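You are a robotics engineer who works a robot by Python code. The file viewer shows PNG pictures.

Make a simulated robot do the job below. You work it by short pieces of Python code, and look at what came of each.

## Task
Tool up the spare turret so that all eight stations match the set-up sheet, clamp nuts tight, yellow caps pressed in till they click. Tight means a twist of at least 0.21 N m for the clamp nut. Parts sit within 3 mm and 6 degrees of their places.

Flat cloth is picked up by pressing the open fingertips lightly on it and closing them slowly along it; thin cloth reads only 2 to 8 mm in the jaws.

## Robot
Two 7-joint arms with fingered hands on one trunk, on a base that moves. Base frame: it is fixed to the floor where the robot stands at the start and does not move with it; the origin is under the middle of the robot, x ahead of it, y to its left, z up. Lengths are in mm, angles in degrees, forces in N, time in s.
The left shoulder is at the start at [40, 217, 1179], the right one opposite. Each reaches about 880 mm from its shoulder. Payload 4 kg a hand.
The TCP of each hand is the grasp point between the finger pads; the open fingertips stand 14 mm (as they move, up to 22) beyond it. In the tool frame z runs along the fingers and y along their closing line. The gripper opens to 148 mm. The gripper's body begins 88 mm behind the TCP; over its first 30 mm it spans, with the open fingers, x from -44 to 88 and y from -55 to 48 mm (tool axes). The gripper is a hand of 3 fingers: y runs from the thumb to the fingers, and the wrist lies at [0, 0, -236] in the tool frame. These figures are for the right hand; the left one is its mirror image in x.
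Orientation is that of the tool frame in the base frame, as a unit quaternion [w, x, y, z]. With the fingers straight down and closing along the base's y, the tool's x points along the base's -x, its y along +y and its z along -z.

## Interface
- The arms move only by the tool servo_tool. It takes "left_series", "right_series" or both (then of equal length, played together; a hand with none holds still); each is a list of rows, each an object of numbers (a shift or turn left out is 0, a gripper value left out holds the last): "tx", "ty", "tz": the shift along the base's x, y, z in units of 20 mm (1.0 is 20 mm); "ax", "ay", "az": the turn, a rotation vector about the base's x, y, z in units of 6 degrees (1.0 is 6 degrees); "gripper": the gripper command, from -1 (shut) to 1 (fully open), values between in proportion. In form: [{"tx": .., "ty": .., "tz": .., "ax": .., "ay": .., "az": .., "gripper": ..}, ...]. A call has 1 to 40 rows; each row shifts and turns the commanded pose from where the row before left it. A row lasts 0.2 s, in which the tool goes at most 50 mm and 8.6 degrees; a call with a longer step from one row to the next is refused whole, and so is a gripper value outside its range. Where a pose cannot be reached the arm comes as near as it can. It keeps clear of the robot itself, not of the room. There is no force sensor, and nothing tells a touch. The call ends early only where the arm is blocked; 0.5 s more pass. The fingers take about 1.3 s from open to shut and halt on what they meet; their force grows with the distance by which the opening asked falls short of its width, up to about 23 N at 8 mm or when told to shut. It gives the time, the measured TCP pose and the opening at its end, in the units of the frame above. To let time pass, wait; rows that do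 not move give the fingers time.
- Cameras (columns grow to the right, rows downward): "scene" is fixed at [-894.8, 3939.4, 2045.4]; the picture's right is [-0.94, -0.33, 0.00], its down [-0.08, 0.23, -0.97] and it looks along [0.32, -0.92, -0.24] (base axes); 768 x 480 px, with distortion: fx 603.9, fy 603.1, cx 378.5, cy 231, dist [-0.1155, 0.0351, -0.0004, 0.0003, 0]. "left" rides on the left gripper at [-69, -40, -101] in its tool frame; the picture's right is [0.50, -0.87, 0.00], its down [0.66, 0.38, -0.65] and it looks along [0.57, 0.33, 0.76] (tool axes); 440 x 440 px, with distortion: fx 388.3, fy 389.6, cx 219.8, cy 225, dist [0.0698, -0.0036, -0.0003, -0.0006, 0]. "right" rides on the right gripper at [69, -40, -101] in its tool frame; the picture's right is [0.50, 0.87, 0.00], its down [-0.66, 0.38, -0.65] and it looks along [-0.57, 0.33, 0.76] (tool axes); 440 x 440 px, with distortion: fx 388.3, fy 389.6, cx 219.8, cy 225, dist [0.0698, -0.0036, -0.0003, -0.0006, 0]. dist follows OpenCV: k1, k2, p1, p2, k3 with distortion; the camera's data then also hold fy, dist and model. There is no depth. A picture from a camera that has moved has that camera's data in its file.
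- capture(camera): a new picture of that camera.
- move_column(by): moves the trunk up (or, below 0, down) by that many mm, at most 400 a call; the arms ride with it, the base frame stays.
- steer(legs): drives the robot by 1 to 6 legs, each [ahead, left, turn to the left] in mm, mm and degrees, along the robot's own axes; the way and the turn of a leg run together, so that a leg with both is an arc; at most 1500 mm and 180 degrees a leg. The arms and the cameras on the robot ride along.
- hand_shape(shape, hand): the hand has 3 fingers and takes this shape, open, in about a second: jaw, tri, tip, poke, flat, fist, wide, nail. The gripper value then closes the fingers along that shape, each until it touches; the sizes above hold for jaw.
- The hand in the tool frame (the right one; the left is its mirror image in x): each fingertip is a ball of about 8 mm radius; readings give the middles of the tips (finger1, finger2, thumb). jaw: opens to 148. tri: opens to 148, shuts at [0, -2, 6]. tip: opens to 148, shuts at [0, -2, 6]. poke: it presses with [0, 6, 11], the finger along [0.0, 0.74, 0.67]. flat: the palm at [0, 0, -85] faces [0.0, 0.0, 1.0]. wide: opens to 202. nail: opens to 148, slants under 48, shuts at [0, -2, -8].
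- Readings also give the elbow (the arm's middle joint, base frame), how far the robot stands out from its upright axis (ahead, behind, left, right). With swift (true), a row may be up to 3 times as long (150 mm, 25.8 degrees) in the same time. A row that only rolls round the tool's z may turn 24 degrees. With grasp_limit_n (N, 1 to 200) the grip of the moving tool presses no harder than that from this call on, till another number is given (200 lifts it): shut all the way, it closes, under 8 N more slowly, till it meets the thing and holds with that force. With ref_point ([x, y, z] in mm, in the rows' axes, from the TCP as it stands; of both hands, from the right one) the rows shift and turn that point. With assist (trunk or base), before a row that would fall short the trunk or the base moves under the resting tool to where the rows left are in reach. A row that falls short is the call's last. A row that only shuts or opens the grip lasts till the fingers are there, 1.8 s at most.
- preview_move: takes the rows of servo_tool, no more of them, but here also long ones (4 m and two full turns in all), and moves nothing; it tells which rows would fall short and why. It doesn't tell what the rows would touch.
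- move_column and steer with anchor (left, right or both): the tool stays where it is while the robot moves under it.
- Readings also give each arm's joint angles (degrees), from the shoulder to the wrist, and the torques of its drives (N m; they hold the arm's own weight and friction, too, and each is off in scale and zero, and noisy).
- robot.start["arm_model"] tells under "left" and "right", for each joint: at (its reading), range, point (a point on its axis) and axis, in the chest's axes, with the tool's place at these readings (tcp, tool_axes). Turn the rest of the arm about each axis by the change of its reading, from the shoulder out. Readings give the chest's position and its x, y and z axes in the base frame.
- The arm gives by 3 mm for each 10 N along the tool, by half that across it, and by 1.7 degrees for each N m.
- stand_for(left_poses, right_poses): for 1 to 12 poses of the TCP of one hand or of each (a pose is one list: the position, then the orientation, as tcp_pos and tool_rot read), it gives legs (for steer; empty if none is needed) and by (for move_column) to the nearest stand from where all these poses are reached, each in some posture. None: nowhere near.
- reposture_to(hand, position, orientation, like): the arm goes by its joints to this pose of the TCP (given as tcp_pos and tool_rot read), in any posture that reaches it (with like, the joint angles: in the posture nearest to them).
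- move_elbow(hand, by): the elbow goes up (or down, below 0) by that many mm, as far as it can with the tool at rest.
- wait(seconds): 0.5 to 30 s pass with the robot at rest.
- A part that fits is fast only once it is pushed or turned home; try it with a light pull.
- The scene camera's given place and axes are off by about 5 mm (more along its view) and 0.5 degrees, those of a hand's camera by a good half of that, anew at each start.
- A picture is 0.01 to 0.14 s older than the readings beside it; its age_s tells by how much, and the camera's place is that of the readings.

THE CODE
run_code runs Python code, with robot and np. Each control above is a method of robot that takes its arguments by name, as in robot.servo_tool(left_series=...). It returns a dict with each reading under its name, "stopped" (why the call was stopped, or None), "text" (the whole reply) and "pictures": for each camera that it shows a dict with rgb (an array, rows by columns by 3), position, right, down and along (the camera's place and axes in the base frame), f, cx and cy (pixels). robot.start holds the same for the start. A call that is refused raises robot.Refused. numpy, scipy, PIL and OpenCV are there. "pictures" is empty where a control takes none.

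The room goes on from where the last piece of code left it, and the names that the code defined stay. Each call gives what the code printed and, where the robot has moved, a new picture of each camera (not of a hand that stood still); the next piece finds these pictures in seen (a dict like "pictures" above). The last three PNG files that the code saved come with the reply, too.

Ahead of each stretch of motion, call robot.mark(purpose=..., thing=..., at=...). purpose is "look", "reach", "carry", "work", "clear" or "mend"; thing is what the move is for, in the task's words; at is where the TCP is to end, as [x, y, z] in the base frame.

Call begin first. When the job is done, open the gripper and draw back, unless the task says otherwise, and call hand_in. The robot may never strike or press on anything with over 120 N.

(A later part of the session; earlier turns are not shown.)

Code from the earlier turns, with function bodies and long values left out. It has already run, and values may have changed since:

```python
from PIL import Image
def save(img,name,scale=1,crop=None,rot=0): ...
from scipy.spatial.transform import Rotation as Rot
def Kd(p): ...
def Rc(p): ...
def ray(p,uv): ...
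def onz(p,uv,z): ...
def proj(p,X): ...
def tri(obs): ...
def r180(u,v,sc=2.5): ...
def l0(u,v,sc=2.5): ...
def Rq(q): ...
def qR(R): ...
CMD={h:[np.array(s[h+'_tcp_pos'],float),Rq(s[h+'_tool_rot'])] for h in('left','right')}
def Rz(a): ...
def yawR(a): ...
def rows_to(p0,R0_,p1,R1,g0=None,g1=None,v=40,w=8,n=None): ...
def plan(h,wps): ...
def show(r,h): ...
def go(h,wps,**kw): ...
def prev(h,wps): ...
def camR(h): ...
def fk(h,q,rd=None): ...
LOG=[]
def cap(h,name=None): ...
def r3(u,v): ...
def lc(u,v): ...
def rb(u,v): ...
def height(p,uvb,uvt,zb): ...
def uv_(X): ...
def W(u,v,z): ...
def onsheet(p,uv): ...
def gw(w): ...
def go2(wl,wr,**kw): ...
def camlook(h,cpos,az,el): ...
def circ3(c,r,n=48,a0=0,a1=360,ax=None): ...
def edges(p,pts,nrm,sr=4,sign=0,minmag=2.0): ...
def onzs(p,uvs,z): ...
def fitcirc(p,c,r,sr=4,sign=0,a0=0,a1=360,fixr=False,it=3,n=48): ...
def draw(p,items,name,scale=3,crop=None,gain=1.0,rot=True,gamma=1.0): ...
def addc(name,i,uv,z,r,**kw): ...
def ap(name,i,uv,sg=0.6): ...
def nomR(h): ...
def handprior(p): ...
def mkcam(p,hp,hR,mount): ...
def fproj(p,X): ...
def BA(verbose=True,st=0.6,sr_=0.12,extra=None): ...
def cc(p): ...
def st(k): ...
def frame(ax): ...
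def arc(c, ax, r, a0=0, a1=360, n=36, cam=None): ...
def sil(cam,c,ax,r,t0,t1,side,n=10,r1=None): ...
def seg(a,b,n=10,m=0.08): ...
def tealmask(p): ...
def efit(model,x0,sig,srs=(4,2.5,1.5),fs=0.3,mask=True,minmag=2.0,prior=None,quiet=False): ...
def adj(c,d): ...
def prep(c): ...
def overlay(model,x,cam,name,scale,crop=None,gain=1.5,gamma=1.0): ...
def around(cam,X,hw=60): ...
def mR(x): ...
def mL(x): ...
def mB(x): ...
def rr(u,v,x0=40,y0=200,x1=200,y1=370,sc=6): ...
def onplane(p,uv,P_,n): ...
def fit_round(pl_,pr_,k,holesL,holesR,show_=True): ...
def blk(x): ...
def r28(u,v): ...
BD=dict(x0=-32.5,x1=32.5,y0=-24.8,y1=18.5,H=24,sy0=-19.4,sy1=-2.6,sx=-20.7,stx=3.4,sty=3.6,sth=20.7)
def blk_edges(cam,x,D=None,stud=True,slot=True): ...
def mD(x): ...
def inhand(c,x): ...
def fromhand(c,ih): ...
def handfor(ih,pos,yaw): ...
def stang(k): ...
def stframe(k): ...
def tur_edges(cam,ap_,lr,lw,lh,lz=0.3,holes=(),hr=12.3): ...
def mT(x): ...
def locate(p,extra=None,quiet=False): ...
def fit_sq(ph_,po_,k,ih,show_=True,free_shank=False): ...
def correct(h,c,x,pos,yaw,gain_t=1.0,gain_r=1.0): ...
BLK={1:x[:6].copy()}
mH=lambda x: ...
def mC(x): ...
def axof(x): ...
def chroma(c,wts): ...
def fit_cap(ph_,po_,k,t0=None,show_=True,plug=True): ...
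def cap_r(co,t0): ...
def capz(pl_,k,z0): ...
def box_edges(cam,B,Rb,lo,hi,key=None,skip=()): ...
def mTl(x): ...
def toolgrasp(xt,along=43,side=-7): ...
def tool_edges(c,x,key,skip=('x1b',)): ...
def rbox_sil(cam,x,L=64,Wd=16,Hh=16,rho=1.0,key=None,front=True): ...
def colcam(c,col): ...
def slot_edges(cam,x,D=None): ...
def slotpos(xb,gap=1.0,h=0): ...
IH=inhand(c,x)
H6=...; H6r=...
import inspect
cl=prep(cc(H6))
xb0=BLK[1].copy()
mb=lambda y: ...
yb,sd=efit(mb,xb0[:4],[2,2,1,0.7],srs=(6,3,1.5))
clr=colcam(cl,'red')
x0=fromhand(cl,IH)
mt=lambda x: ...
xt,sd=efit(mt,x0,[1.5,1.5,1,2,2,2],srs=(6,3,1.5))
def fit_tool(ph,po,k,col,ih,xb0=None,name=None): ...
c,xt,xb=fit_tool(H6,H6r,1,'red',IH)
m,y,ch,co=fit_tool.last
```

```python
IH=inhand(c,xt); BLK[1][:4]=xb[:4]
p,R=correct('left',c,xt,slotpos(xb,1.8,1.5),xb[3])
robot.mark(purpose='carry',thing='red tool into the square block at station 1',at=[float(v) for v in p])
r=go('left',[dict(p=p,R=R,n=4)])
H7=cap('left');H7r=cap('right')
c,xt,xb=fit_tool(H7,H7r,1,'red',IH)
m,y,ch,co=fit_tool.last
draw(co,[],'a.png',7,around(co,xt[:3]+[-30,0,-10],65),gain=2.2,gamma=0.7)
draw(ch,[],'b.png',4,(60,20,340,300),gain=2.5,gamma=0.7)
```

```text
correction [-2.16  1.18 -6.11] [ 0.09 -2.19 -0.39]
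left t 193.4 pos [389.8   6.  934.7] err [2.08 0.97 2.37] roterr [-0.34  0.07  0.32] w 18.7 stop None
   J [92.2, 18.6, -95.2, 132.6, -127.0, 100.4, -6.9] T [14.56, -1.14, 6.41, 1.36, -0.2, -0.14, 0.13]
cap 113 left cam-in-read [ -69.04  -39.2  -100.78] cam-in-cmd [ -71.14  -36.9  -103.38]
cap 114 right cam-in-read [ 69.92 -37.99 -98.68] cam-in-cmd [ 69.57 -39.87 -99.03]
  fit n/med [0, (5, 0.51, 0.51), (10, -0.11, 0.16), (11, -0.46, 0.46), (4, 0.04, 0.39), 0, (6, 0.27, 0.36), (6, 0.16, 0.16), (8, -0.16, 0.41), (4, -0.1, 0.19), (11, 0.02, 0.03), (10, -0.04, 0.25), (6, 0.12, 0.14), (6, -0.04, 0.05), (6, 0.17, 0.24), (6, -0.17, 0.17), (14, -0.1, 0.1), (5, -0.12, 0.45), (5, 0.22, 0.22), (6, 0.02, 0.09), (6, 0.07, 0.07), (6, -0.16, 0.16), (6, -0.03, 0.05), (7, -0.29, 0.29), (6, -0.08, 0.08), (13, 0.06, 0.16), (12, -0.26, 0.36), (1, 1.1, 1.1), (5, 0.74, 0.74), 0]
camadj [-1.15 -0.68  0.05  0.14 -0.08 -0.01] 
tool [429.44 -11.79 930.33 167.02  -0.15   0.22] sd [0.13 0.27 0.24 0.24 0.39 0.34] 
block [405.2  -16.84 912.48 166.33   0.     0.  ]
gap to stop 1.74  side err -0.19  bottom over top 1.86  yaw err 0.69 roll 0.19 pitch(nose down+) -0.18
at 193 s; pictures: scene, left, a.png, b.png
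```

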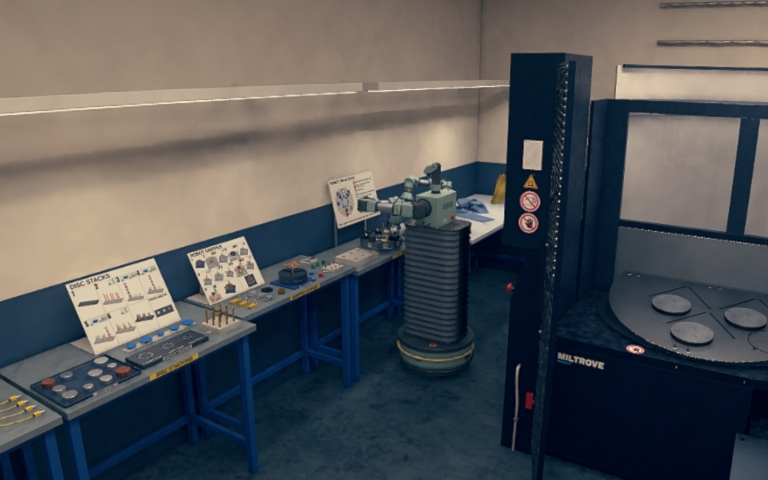

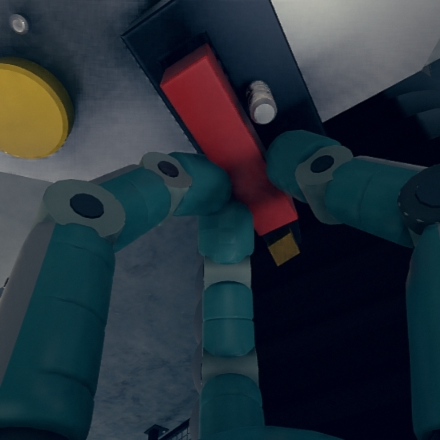

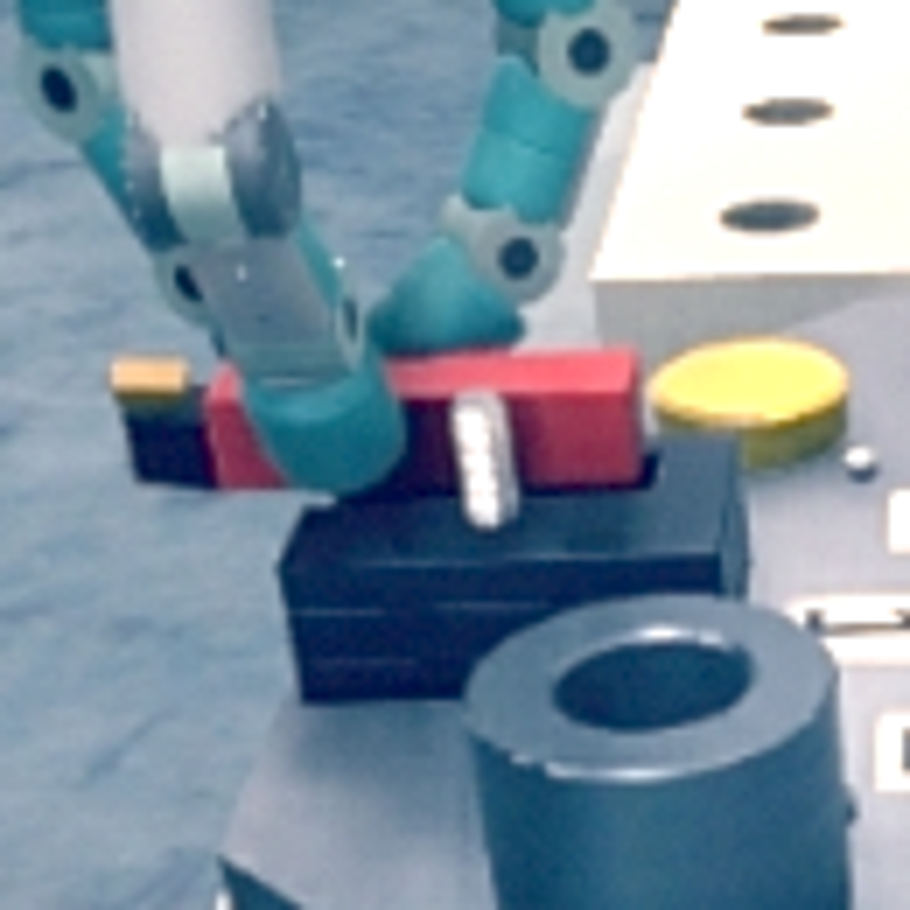

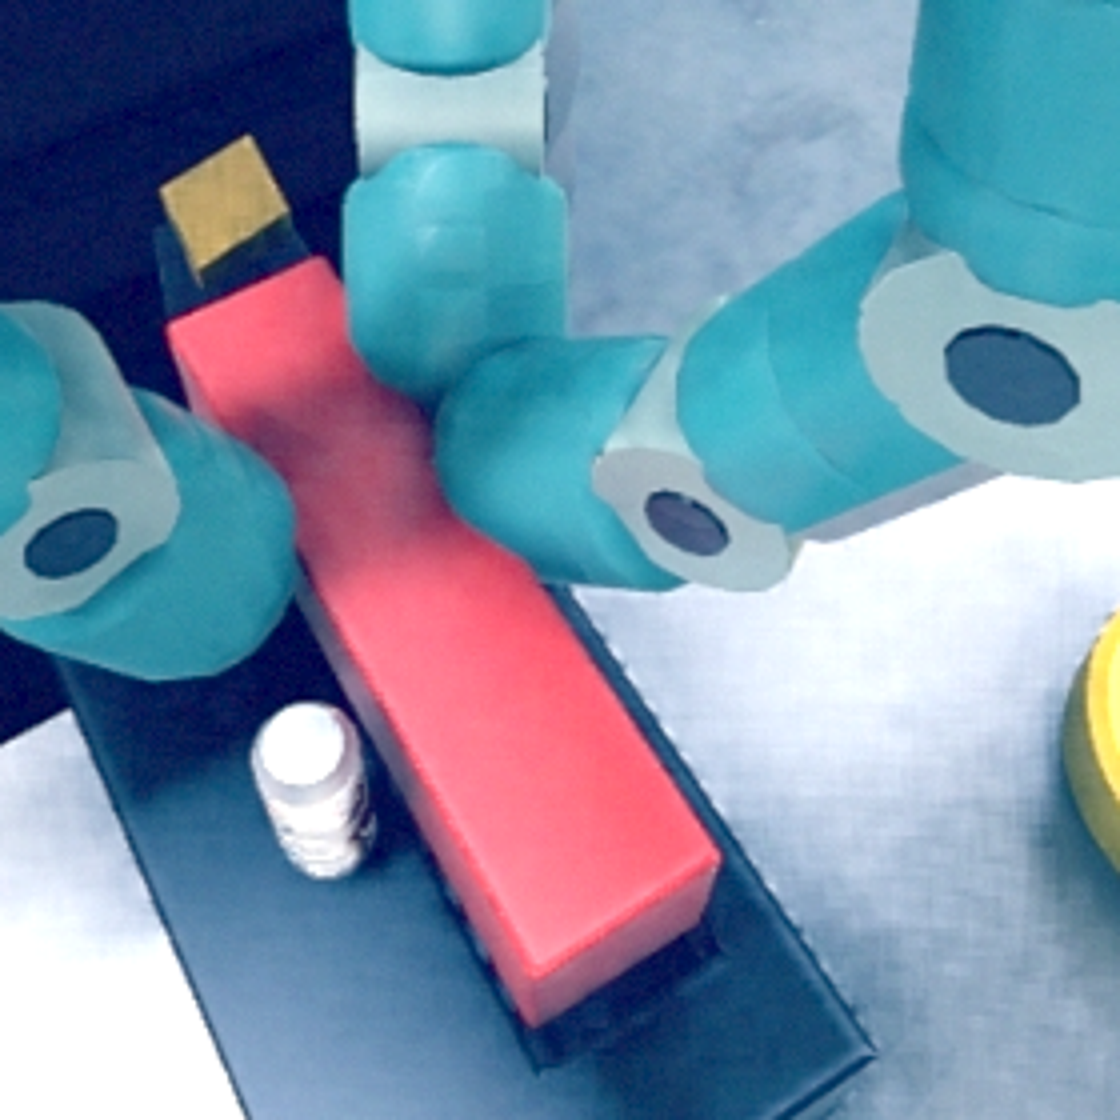

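```python
IH=inhand(c,xt)
p,R=correct('left',c,xt,slotpos(xb,1.5,-2.8),xb[3],1.0,0.8)
r=go('left',[dict(p=p,R=R,n=4)])
H8=cap('left');H8r=cap('right')
c,xt,xb=fit_tool(H8,H8r,1,'red',IH)
print(inhand(c,xt)[0],IH[0])
m,y,ch,co=fit_tool.last
draw(co,[],'a.png',7,around(co,xt[:3]+[-30,0,-10],65),gain=2.2,gamma=0.7)
draw(ch,[],'b.png',4,(60,20,340,300),gain=2.5,gamma=0.7)
```

```text
correction [ 0.35  0.15 -4.75] [ 0.12 -0.18 -0.56]
left t 194.7 pos [390.8   6.5 927.8] err [2.73 1.32 0.21] roterr [-0.1   0.06 -0.26] w 18.7 stop None
   J [92.0, 18.4, -96.2, 132.5, -127.7, 100.0, -7.6] T [13.53, -0.03, 5.92, 1.04, 0.05, 0.05, 0.03]
cap 115 left cam-in-read [ -67.91  -38.56 -102.3 ] cam-in-cmd [ -70.15  -36.67 -102.51]
cap 116 right cam-in-read [ 69.95 -38.01 -98.58] cam-in-cmd [ 69.8  -39.96 -99.01]
  fit n/med [0, (3, -0.35, 0.35), (9, 0.0, 0.09), (3, -0.81, 0.81), (3, -0.04, 0.17), 0, (6, 0.27, 0.49), (6, -0.01, 0.05), (7, -0.06, 0.3), (5, 0.19, 0.19), (10, 0.0, 0.1), (3, -0.04, 0.04), 0, (6, -0.22, 0.22), (1, 0.02, 0.02), (6, -0.27, 0.27), (13, -0.21, 0.22), (1, -0.38, 0.38), (6, -0.01, 0.05), (6, -0.09, 0.25), (6, 0.13, 0.13), (6, -0.17, 0.17), (6, 0.07, 0.12), (7, -0.47, 0.47), (6, 0.15, 0.15), (12, 0.03, 0.24), (8, 0.33, 0.33), (6, 0.51, 0.51), (6, 0.27, 0.27), (6, -0.23, 0.23)]
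camadj [-0.59 -0.81  1.63  0.08  0.1  -0.02] 
tool [428.12 -10.85 924.72 165.63  -0.94  -1.2 ] sd [0.19 0.3  0.32 0.34 0.47 0.48] 
block [405.17 -16.38 912.48 166.51   0.     0.  ]
gap to stop 3.07  side err -0.28  bottom over top -3.75  yaw err -0.88 roll 0.63 pitch(nose down+) 1.38
[-41.05  -6.7    7.93] [-43.37  -7.12   7.19]
at 195 s; pictures: scene, left, a.png, b.png
```

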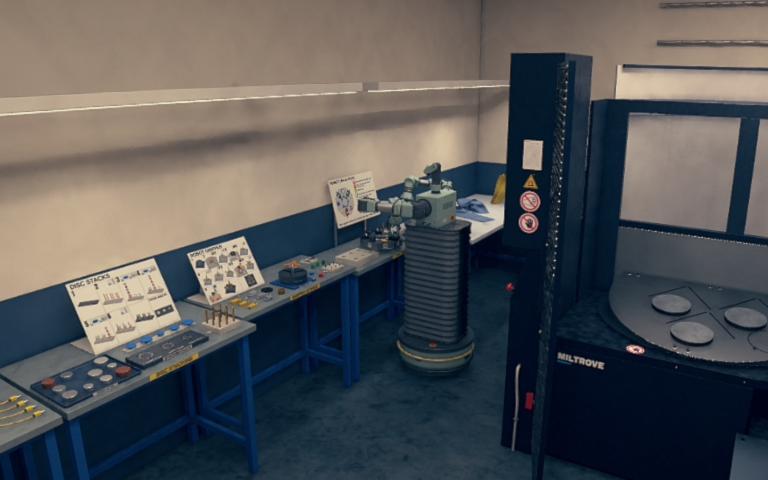

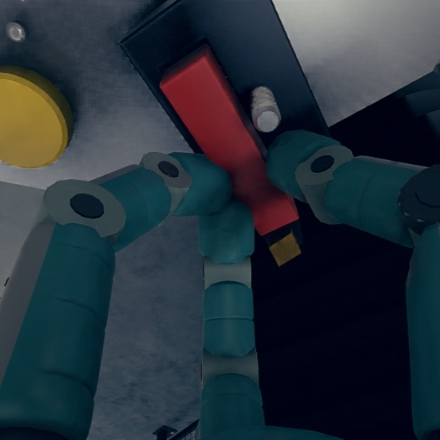

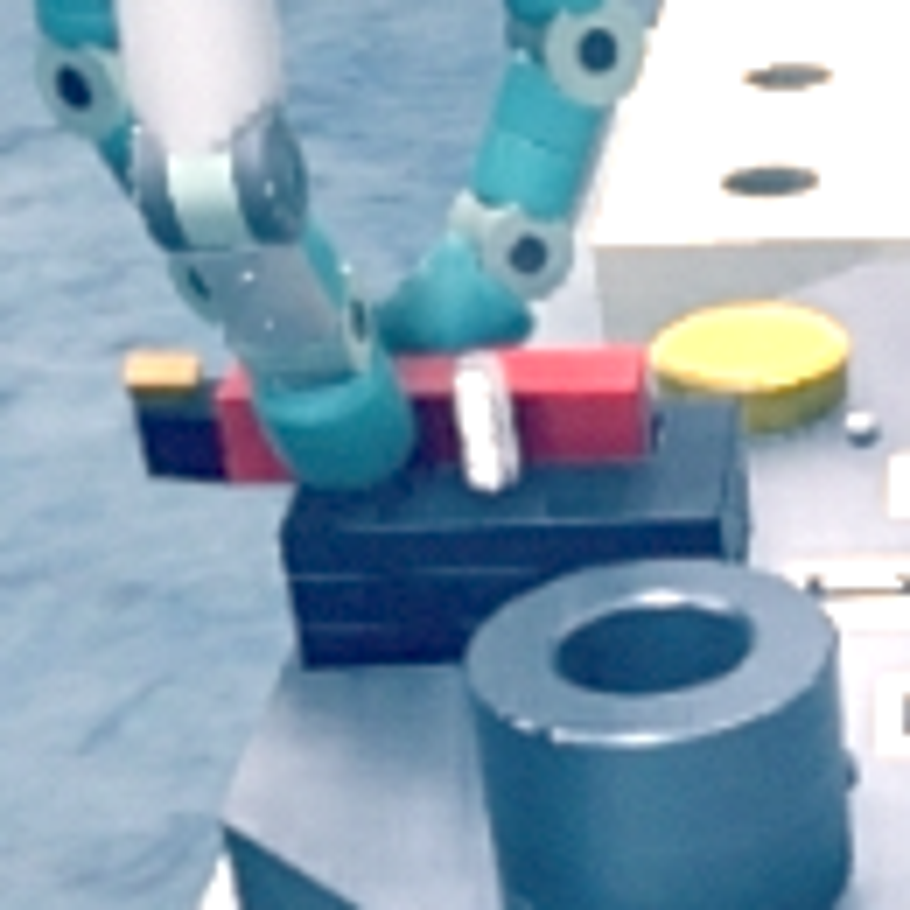

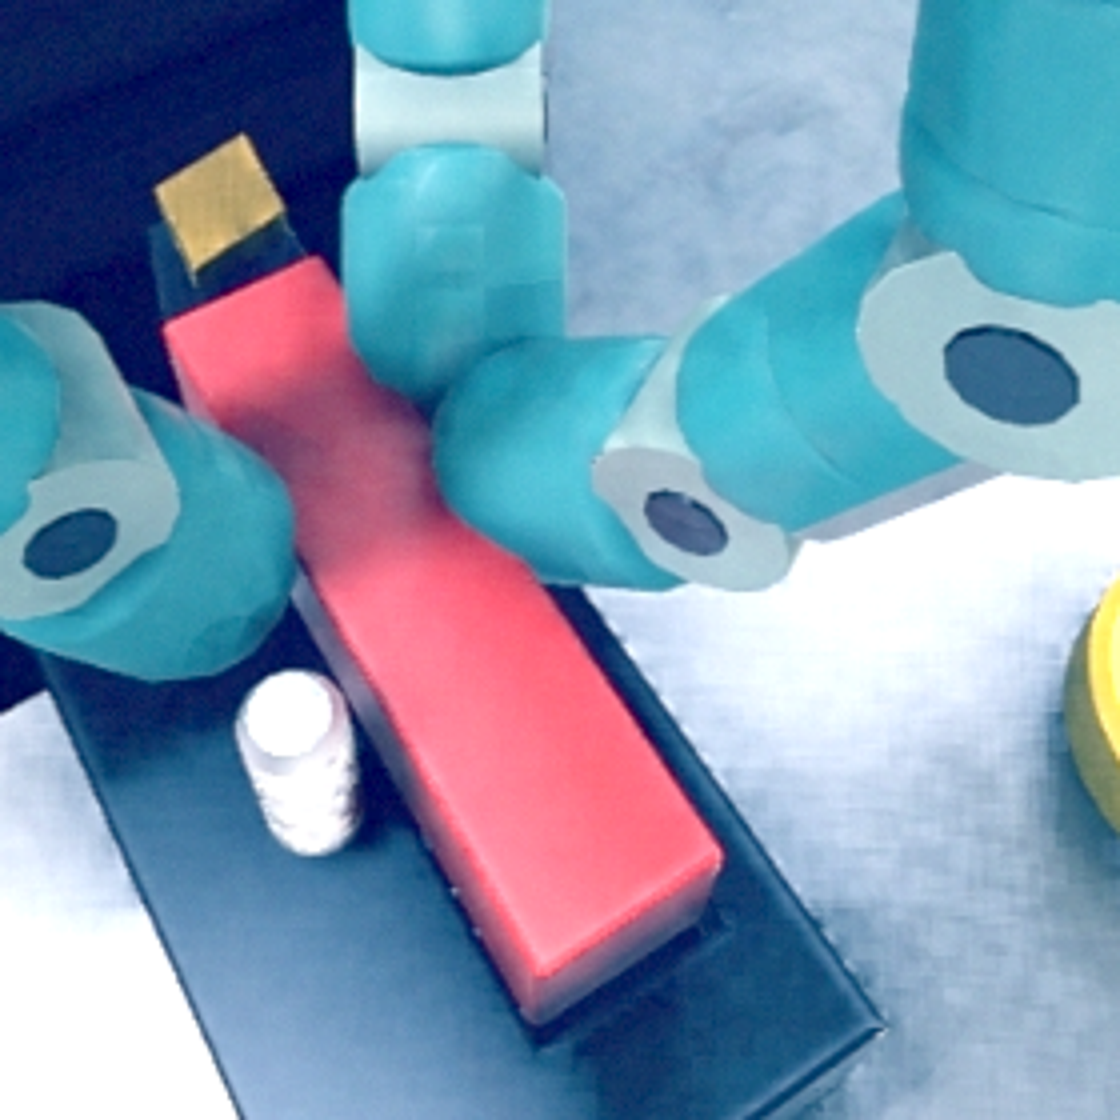

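```python
ex=Rz(xb[3]).apply([1,0,0])
p=CMD['left'][0]-2.2*ex
robot.mark(purpose='work',thing='red tool against the stop',at=[float(v) for v in p])
r=go('left',[dict(p=p,n=3),dict(p=p,n=1)])
H9=cap('left');H9r=cap('right')
robot.mark(purpose='clear',thing='red tool',at=[float(v) for v in p])
r=go('left',[dict(p=p,g=gw(20),n=1),dict(p=p+[0,0,2],g=gw(34),n=4)])
H10=cap('left');H10r=cap('right')
co=cc(H9r)
a=draw(co,[],None,7,around(co,xt[:3]+[-30,0,-10],65),gain=2.2,gamma=0.7)
b=draw(cc(H10r),[],None,7,around(co,xt[:3]+[-30,0,-10],65),gain=2.2,gamma=0.7)
Image.fromarray(np.hstack([a,b])).save('a.png')
draw(H10,[],'b.png',4,(60,0,340,280),gain=2.5,gamma=0.7)
```

```text
left t 195.6 pos [392.    6.1 929.2] err [1.79 1.44 1.61] roterr [-0.09  0.17 -0.26] w 18.7 stop None
   J [91.9, 18.4, -96.2, 132.2, -127.6, 99.9, -7.9] T [15.01, -0.97, 6.41, 0.51, -0.09, -0.05, 0.0]
cap 117 left cam-in-read [ -66.78  -39.17 -101.34] cam-in-cmd [ -68.36  -37.45 -102.88]
cap 118 right cam-in-read [ 70.01 -37.91 -98.71] cam-in-cmd [ 69.5  -39.94 -99.02]
left t 197.5 pos [391.6   5.9 929.4] err [ 1.39  1.24 -0.19] roterr [-0.1   0.06 -0.26] w 34.7 stop None
   J [92.1, 18.5, -96.1, 132.1, -127.4, 100.0, -8.1] T [14.79, -0.65, 6.39, 0.77, -0.03, -0.17, 0.0]
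cap 119 left cam-in-read [ -68.41  -39.41 -101.52] cam-in-cmd [ -69.35  -37.92 -101.39]
cap 120 right cam-in-read [ 69.91 -38.13 -98.7 ] cam-in-cmd [ 69.54 -39.86 -99.13]
at 197 s; pictures: scene, left, a.png, b.png
```

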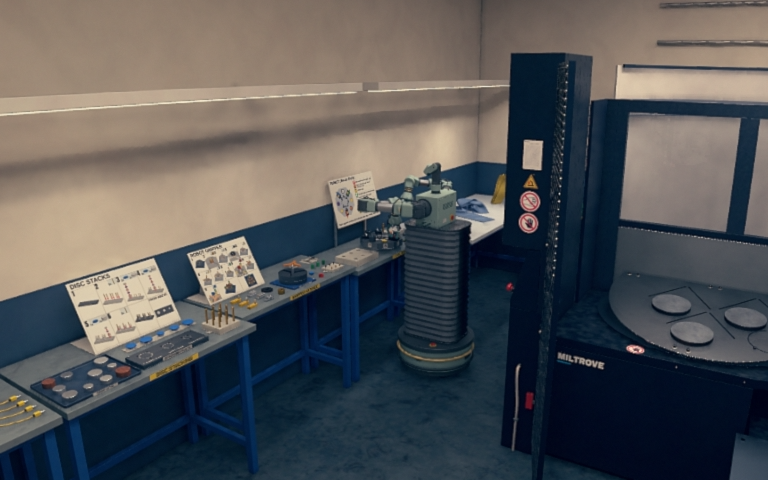

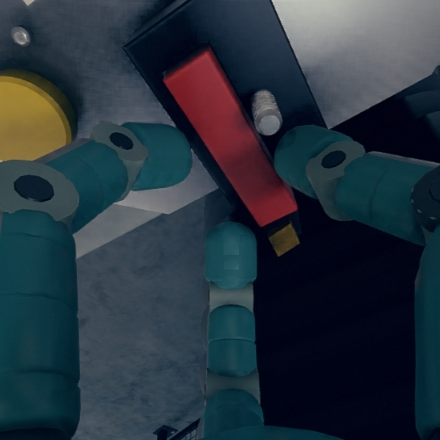

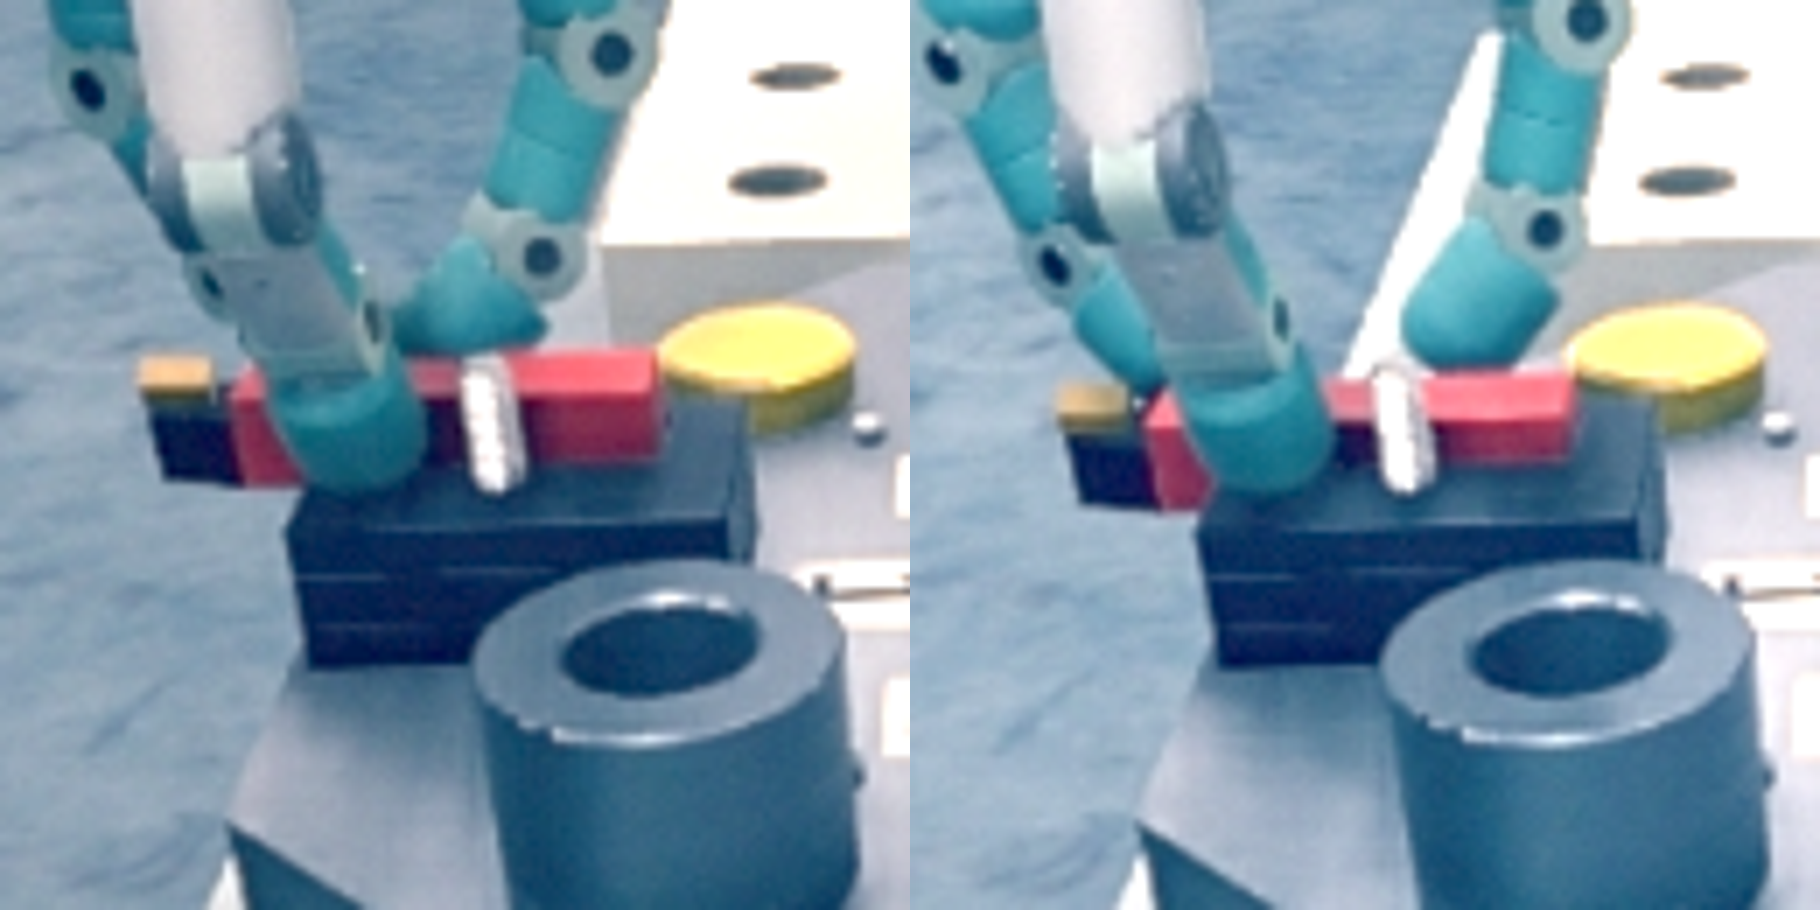

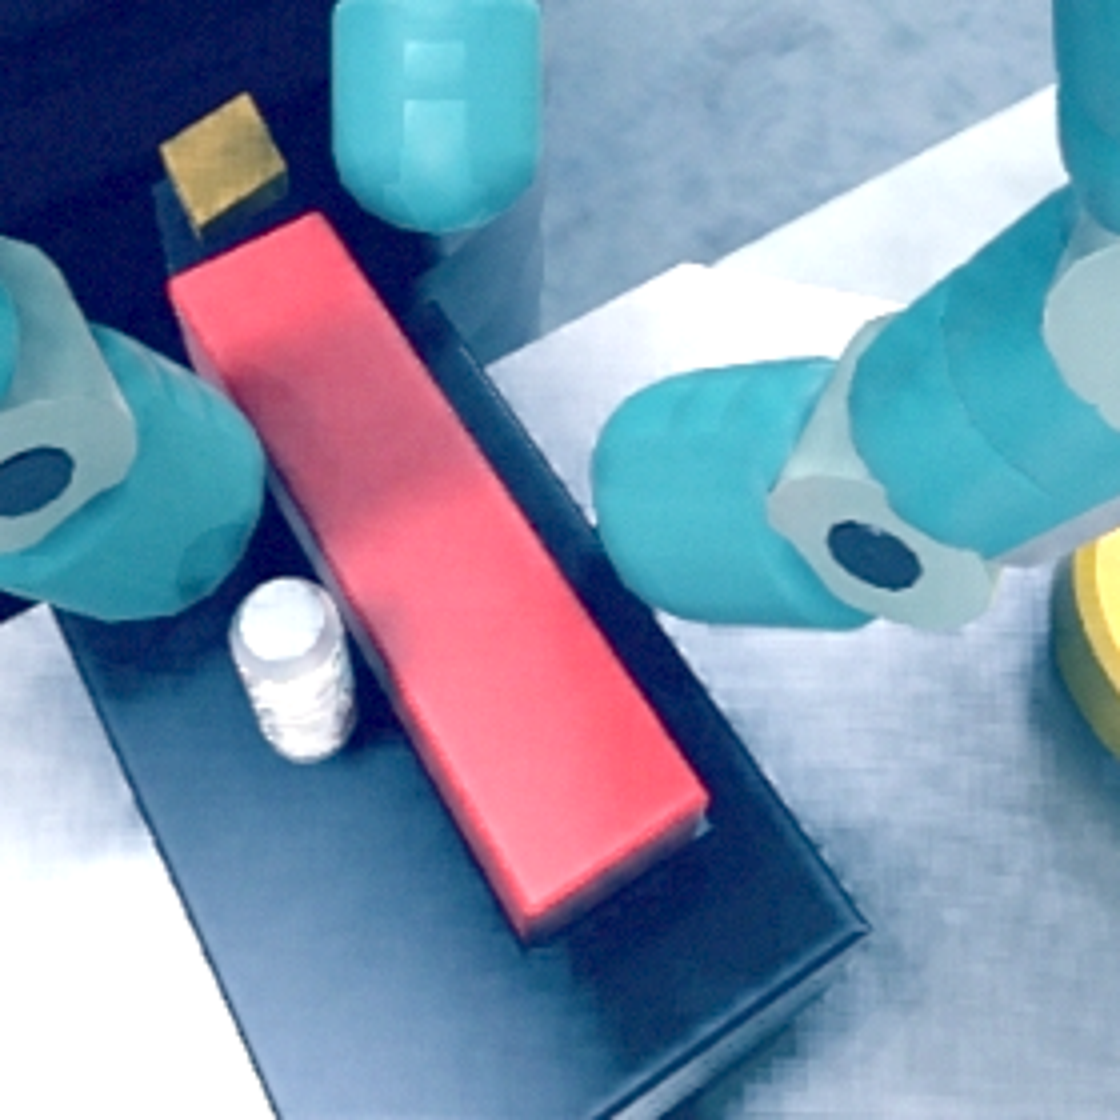

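```python
def top_edges(cam,x,L=64,Wd=16,rho=1.0,key='s'):
    # silhouette edges of the upper half of a seated tool + wall line
    out=rbox_sil(cam,x,key=key); B=blk(x); keep=[]
    Rb=Rot.from_rotvec([x[4],x[5],0],degrees=True)*Rz(x[3])
    for c_,Pw in out:
        loc=Rb.inv().apply(Pw-x[:3])
        if loc[:,2].min()>-3: keep.append((c_,Pw))
        elif np.ptp(loc[:,2])>5: keep.append((c_,Pw[3:] if loc[0,2]<loc[-1,2] else Pw[:3]))
    return keep
def fit_seated(ph,po,k,col,z0=920):
    ch=prep(cc(ph)); co=locate(po,quiet=True) if po is not None else None
    xb0=BLK[k]; chc=colcam(ch,col); coc=colcam(co,col) if co is not None else None
    x0=np.r_[slotpos(xb0,0,0)[:2],z0,xb0[3],0,0]
    def m(y):
        c=adj(ch,y[:6]); c2=adj(chc,y[:6]); xb=np.r_[xb0[:2]+y[12:14],xb0[2],xb0[3]+y[14],0,0]
        out=blk_edges(c,xb)+top_edges(c2,y[6:12])
        if co is not None: out+=blk_edges(co,xb)+top_edges(coc,y[6:12])
        return out
    y0=np.r_[np.zeros(6),x0,0,0,0]
    y,sd=efit(m,y0,[1,1,.8,.15,.15,.15, 1,1,2,.7,1.5,1.5, .4,.4,.4],srs=(6,3,1.5,1.2))
    c=adj(ch,y[:6]); xb=np.r_[xb0[:2]+y[12:14],xb0[2],xb0[3]+y[14],0,0]; xt=y[6:12]
    Rb=Rz(xb[3]); rel=Rb.inv().apply(xt[:3]-xb[:3]); tl=Rb.inv().apply([xt[4],xt[5],0])
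    print('camadj',y[:6],'\ntool',xt,'sd',sd[6:12],'\nblock',xb)
    print('gap to stop %.2f  side err %.2f  top over top %.2f  yaw err %.2f roll %.2f pitch(nose down+) %.2f'%(rel[0]-BD['sx'],rel[1]+10.45,rel[2],(xt[3]-xb[3]+180)%360-180,tl[0],tl[1]))
    fit_seated.last=(m,y,ch,co)
    return c,xt,xb
c,xt,xb=fit_seated(H10,H10r,1,'red',921)
m,y,ch,co=fit_seated.last
overlay(m,y,co,'a.png',8,around(co,xt[:3]+[-30,0,-10],60),gain=2.2,gamma=0.7)
overlay(m,y,ch,'b.png',4,(60,0,340,280),gain=2.2,gamma=0.7)
```

```text
fit n/med [(1, -0.35, 0.35), (3, -0.11, 0.11), (12, -0.06, 0.13), (11, -0.2, 0.2), (3, 0.56, 0.56), 0, (6, 0.6, 0.6), (6, 0.43, 0.43), (3, -0.23, 0.23), (5, 0.12, 0.12), (20, 0.02, 0.1), (6, -0.02, 0.03), (2, -0.44, 0.49), (6, -0.0, 0.09), (14, -0.31, 0.33), (2, -0.33, 0.33), (5, 0.2, 0.2), (6, 0.08, 0.12), (6, 0.12, 0.12), (5, -0.37, 0.37), (6, 0.04, 0.17), (6, -0.3, 0.3), (2, -0.32, 0.32), (12, 0.09, 0.21), 0, 0]
camadj [-0.4  -0.47  0.29  0.15 -0.01  0.06] 
tool [431.07 -12.72 920.72 166.05  -0.05  -0.3 ] sd [0.19 0.31 0.36 0.19 1.11 0.43] 
block [405.27 -16.81 912.48 166.19   0.     0.  ]
gap to stop 0.03  side err 0.32  top over top 8.24  yaw err -0.14 roll -0.02 pitch(nose down+) 0.30
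at 197 s; pictures: a.png, b.png
```

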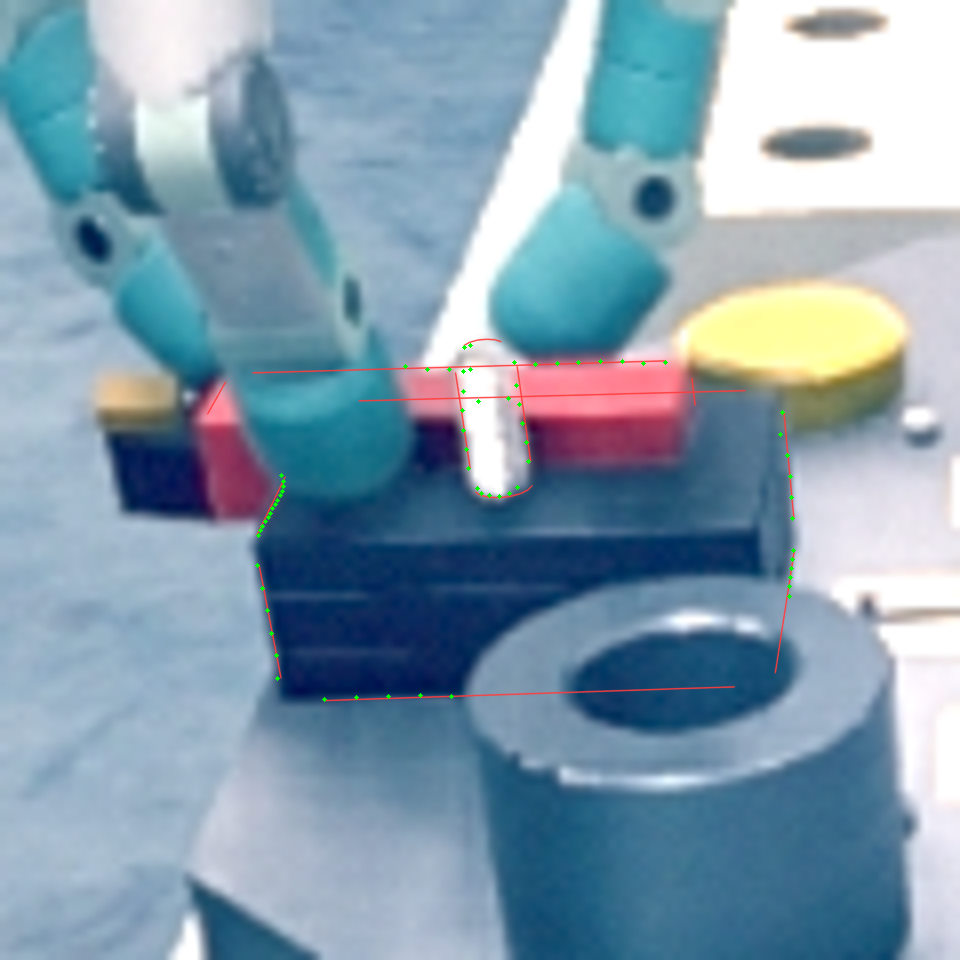

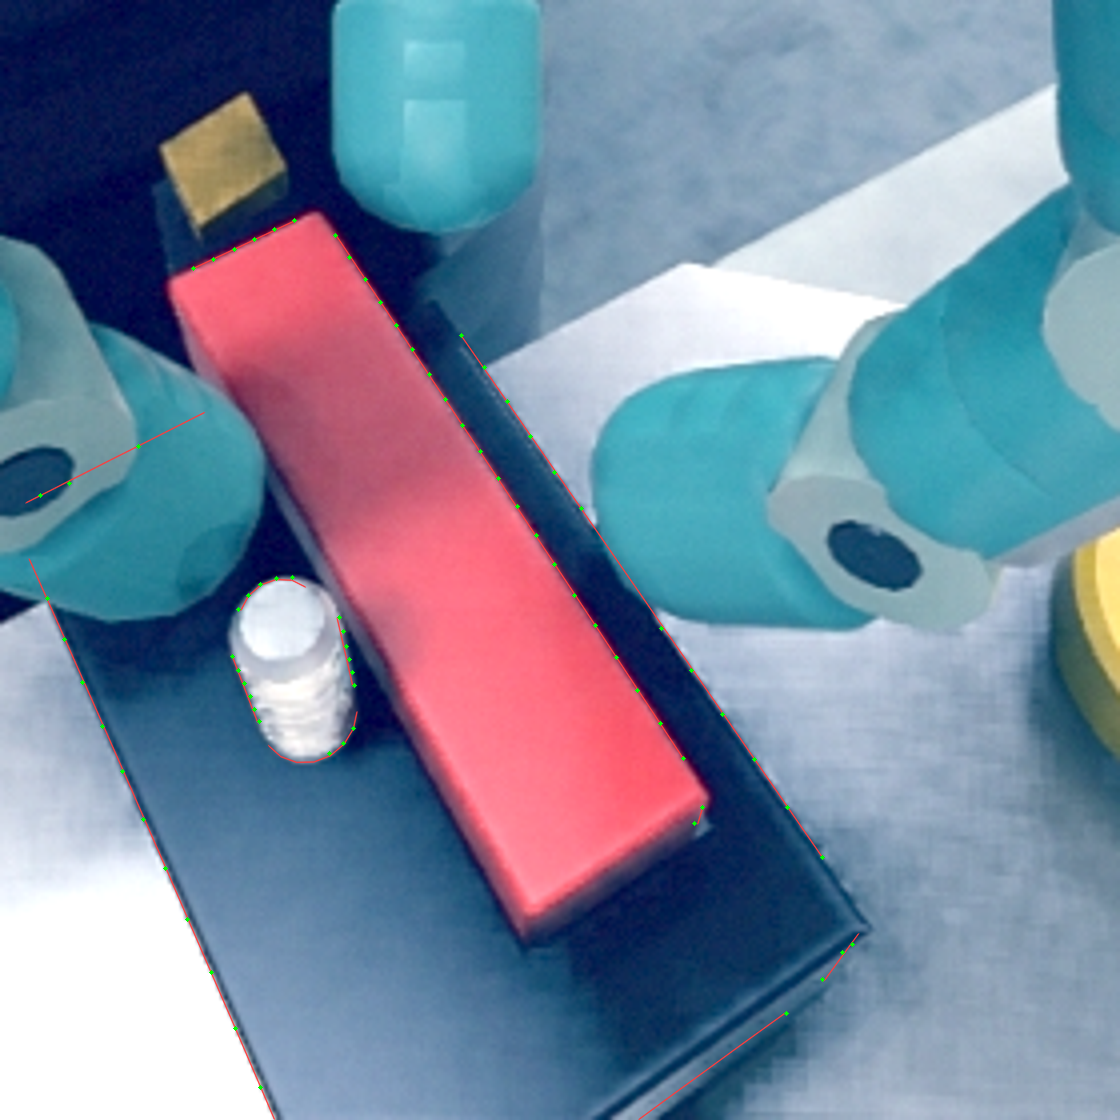

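```python
B4=blk(BLK[4]);it=[]
for d,colr in((8,(255,60,60)),(10,(60,255,60))):
    it.append(('l',fproj(co,B4([[29.7,-19,0],[29.7,-19,-d],[29.7,-1.9,-d],[29.7,-1.9,0]])),colr))
# average the resting pictures for less grain
ims=[p_['rgb'].astype(float) for p_ in (H6r,H7r,H8r,H9r,H10r)]
av=dict(co); av['rgb']=np.mean(ims,0)
cr=around(co,B4([20,-10,-5]),30)
a=draw(av,it,None,14,cr,gain=4,gamma=0.7);b=draw(av,[],None,14,cr,gain=4,gamma=0.7)
Image.fromarray(np.hstack([a,b])).save('a.png')
print([ (i,p_['h'],p_['tcp'].round().tolist()) for i,p_ in enumerate(LOG) if p_['h']=='left'][-45:])
```

```text
[(49, 'left', [405.0, -33.0, 923.0]), (51, 'left', [407.0, -33.0, 913.0]), (53, 'left', [513.0, 312.0, 938.0]), (55, 'left', [512.0, 312.0, 983.0]), (56, 'left', [512.0, 312.0, 982.0]), (57, 'left', [512.0, 310.0, 927.0]), (58, 'left', [511.0, 309.0, 890.0]), (59, 'left', [509.0, 308.0, 878.0]), (60, 'left', [509.0, 309.0, 904.0]), (61, 'left', [511.0, 310.0, 979.0]), (62, 'left', [599.0, 29.0, 955.0]), (64, 'left', [597.0, 30.0, 945.0]), (66, 'left', [597.0, 28.0, 916.0]), (68, 'left', [597.0, 28.0, 907.0]), (70, 'left', [501.0, 264.0, 938.0]), (72, 'left', [500.0, 264.0, 879.0]), (73, 'left', [501.0, 264.0, 905.0]), (74, 'left', [502.0, 266.0, 981.0]), (75, 'left', [552.0, -149.0, 956.0]), (77, 'left', [550.0, -146.0, 947.0]), (79, 'left', [550.0, -146.0, 916.0]), (81, 'left', [550.0, -147.0, 908.0]), (83, 'left', [683.0, 164.0, 890.0]), (85, 'left', [680.0, 164.0, 843.0]), (86, 'left', [681.0, 164.0, 868.0]), (87, 'left', [456.0, 50.0, 922.0]), (89, 'left', [455.0, 54.0, 912.0]), (91, 'left', [456.0, 52.0, 906.0]), (93, 'left', [454.0, 52.0, 929.0]), (95, 'left', [454.0, 52.0, 929.0]), (97, 'left', [456.0, 51.0, 917.0]), (99, 'left', [456.0, 51.0, 917.0]), (101, 'left', [455.0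, 52.0, 908.0]), (102, 'left', [457.0, 52.0, 909.0]), (103, 'left', [455.0, 51.0, 912.0]), (105, 'left', [724.0, 283.0, 880.0]), (107, 'left', [722.0, 284.0, 840.0]), (108, 'left', [722.0, 284.0, 840.0]), (109, 'left', [723.0, 283.0, 849.0]), (110, 'left', [706.0, 286.0, 901.0]), (111, 'left', [392.0, 5.0, 940.0]), (113, 'left', [390.0, 6.0, 935.0]), (115, 'left', [391.0, 6.0, 928.0]), (117, 'left', [392.0, 6.0, 929.0]), (119, 'left', [392.0, 6.0, 929.0])]
at 197 s; pictures: a.png
```

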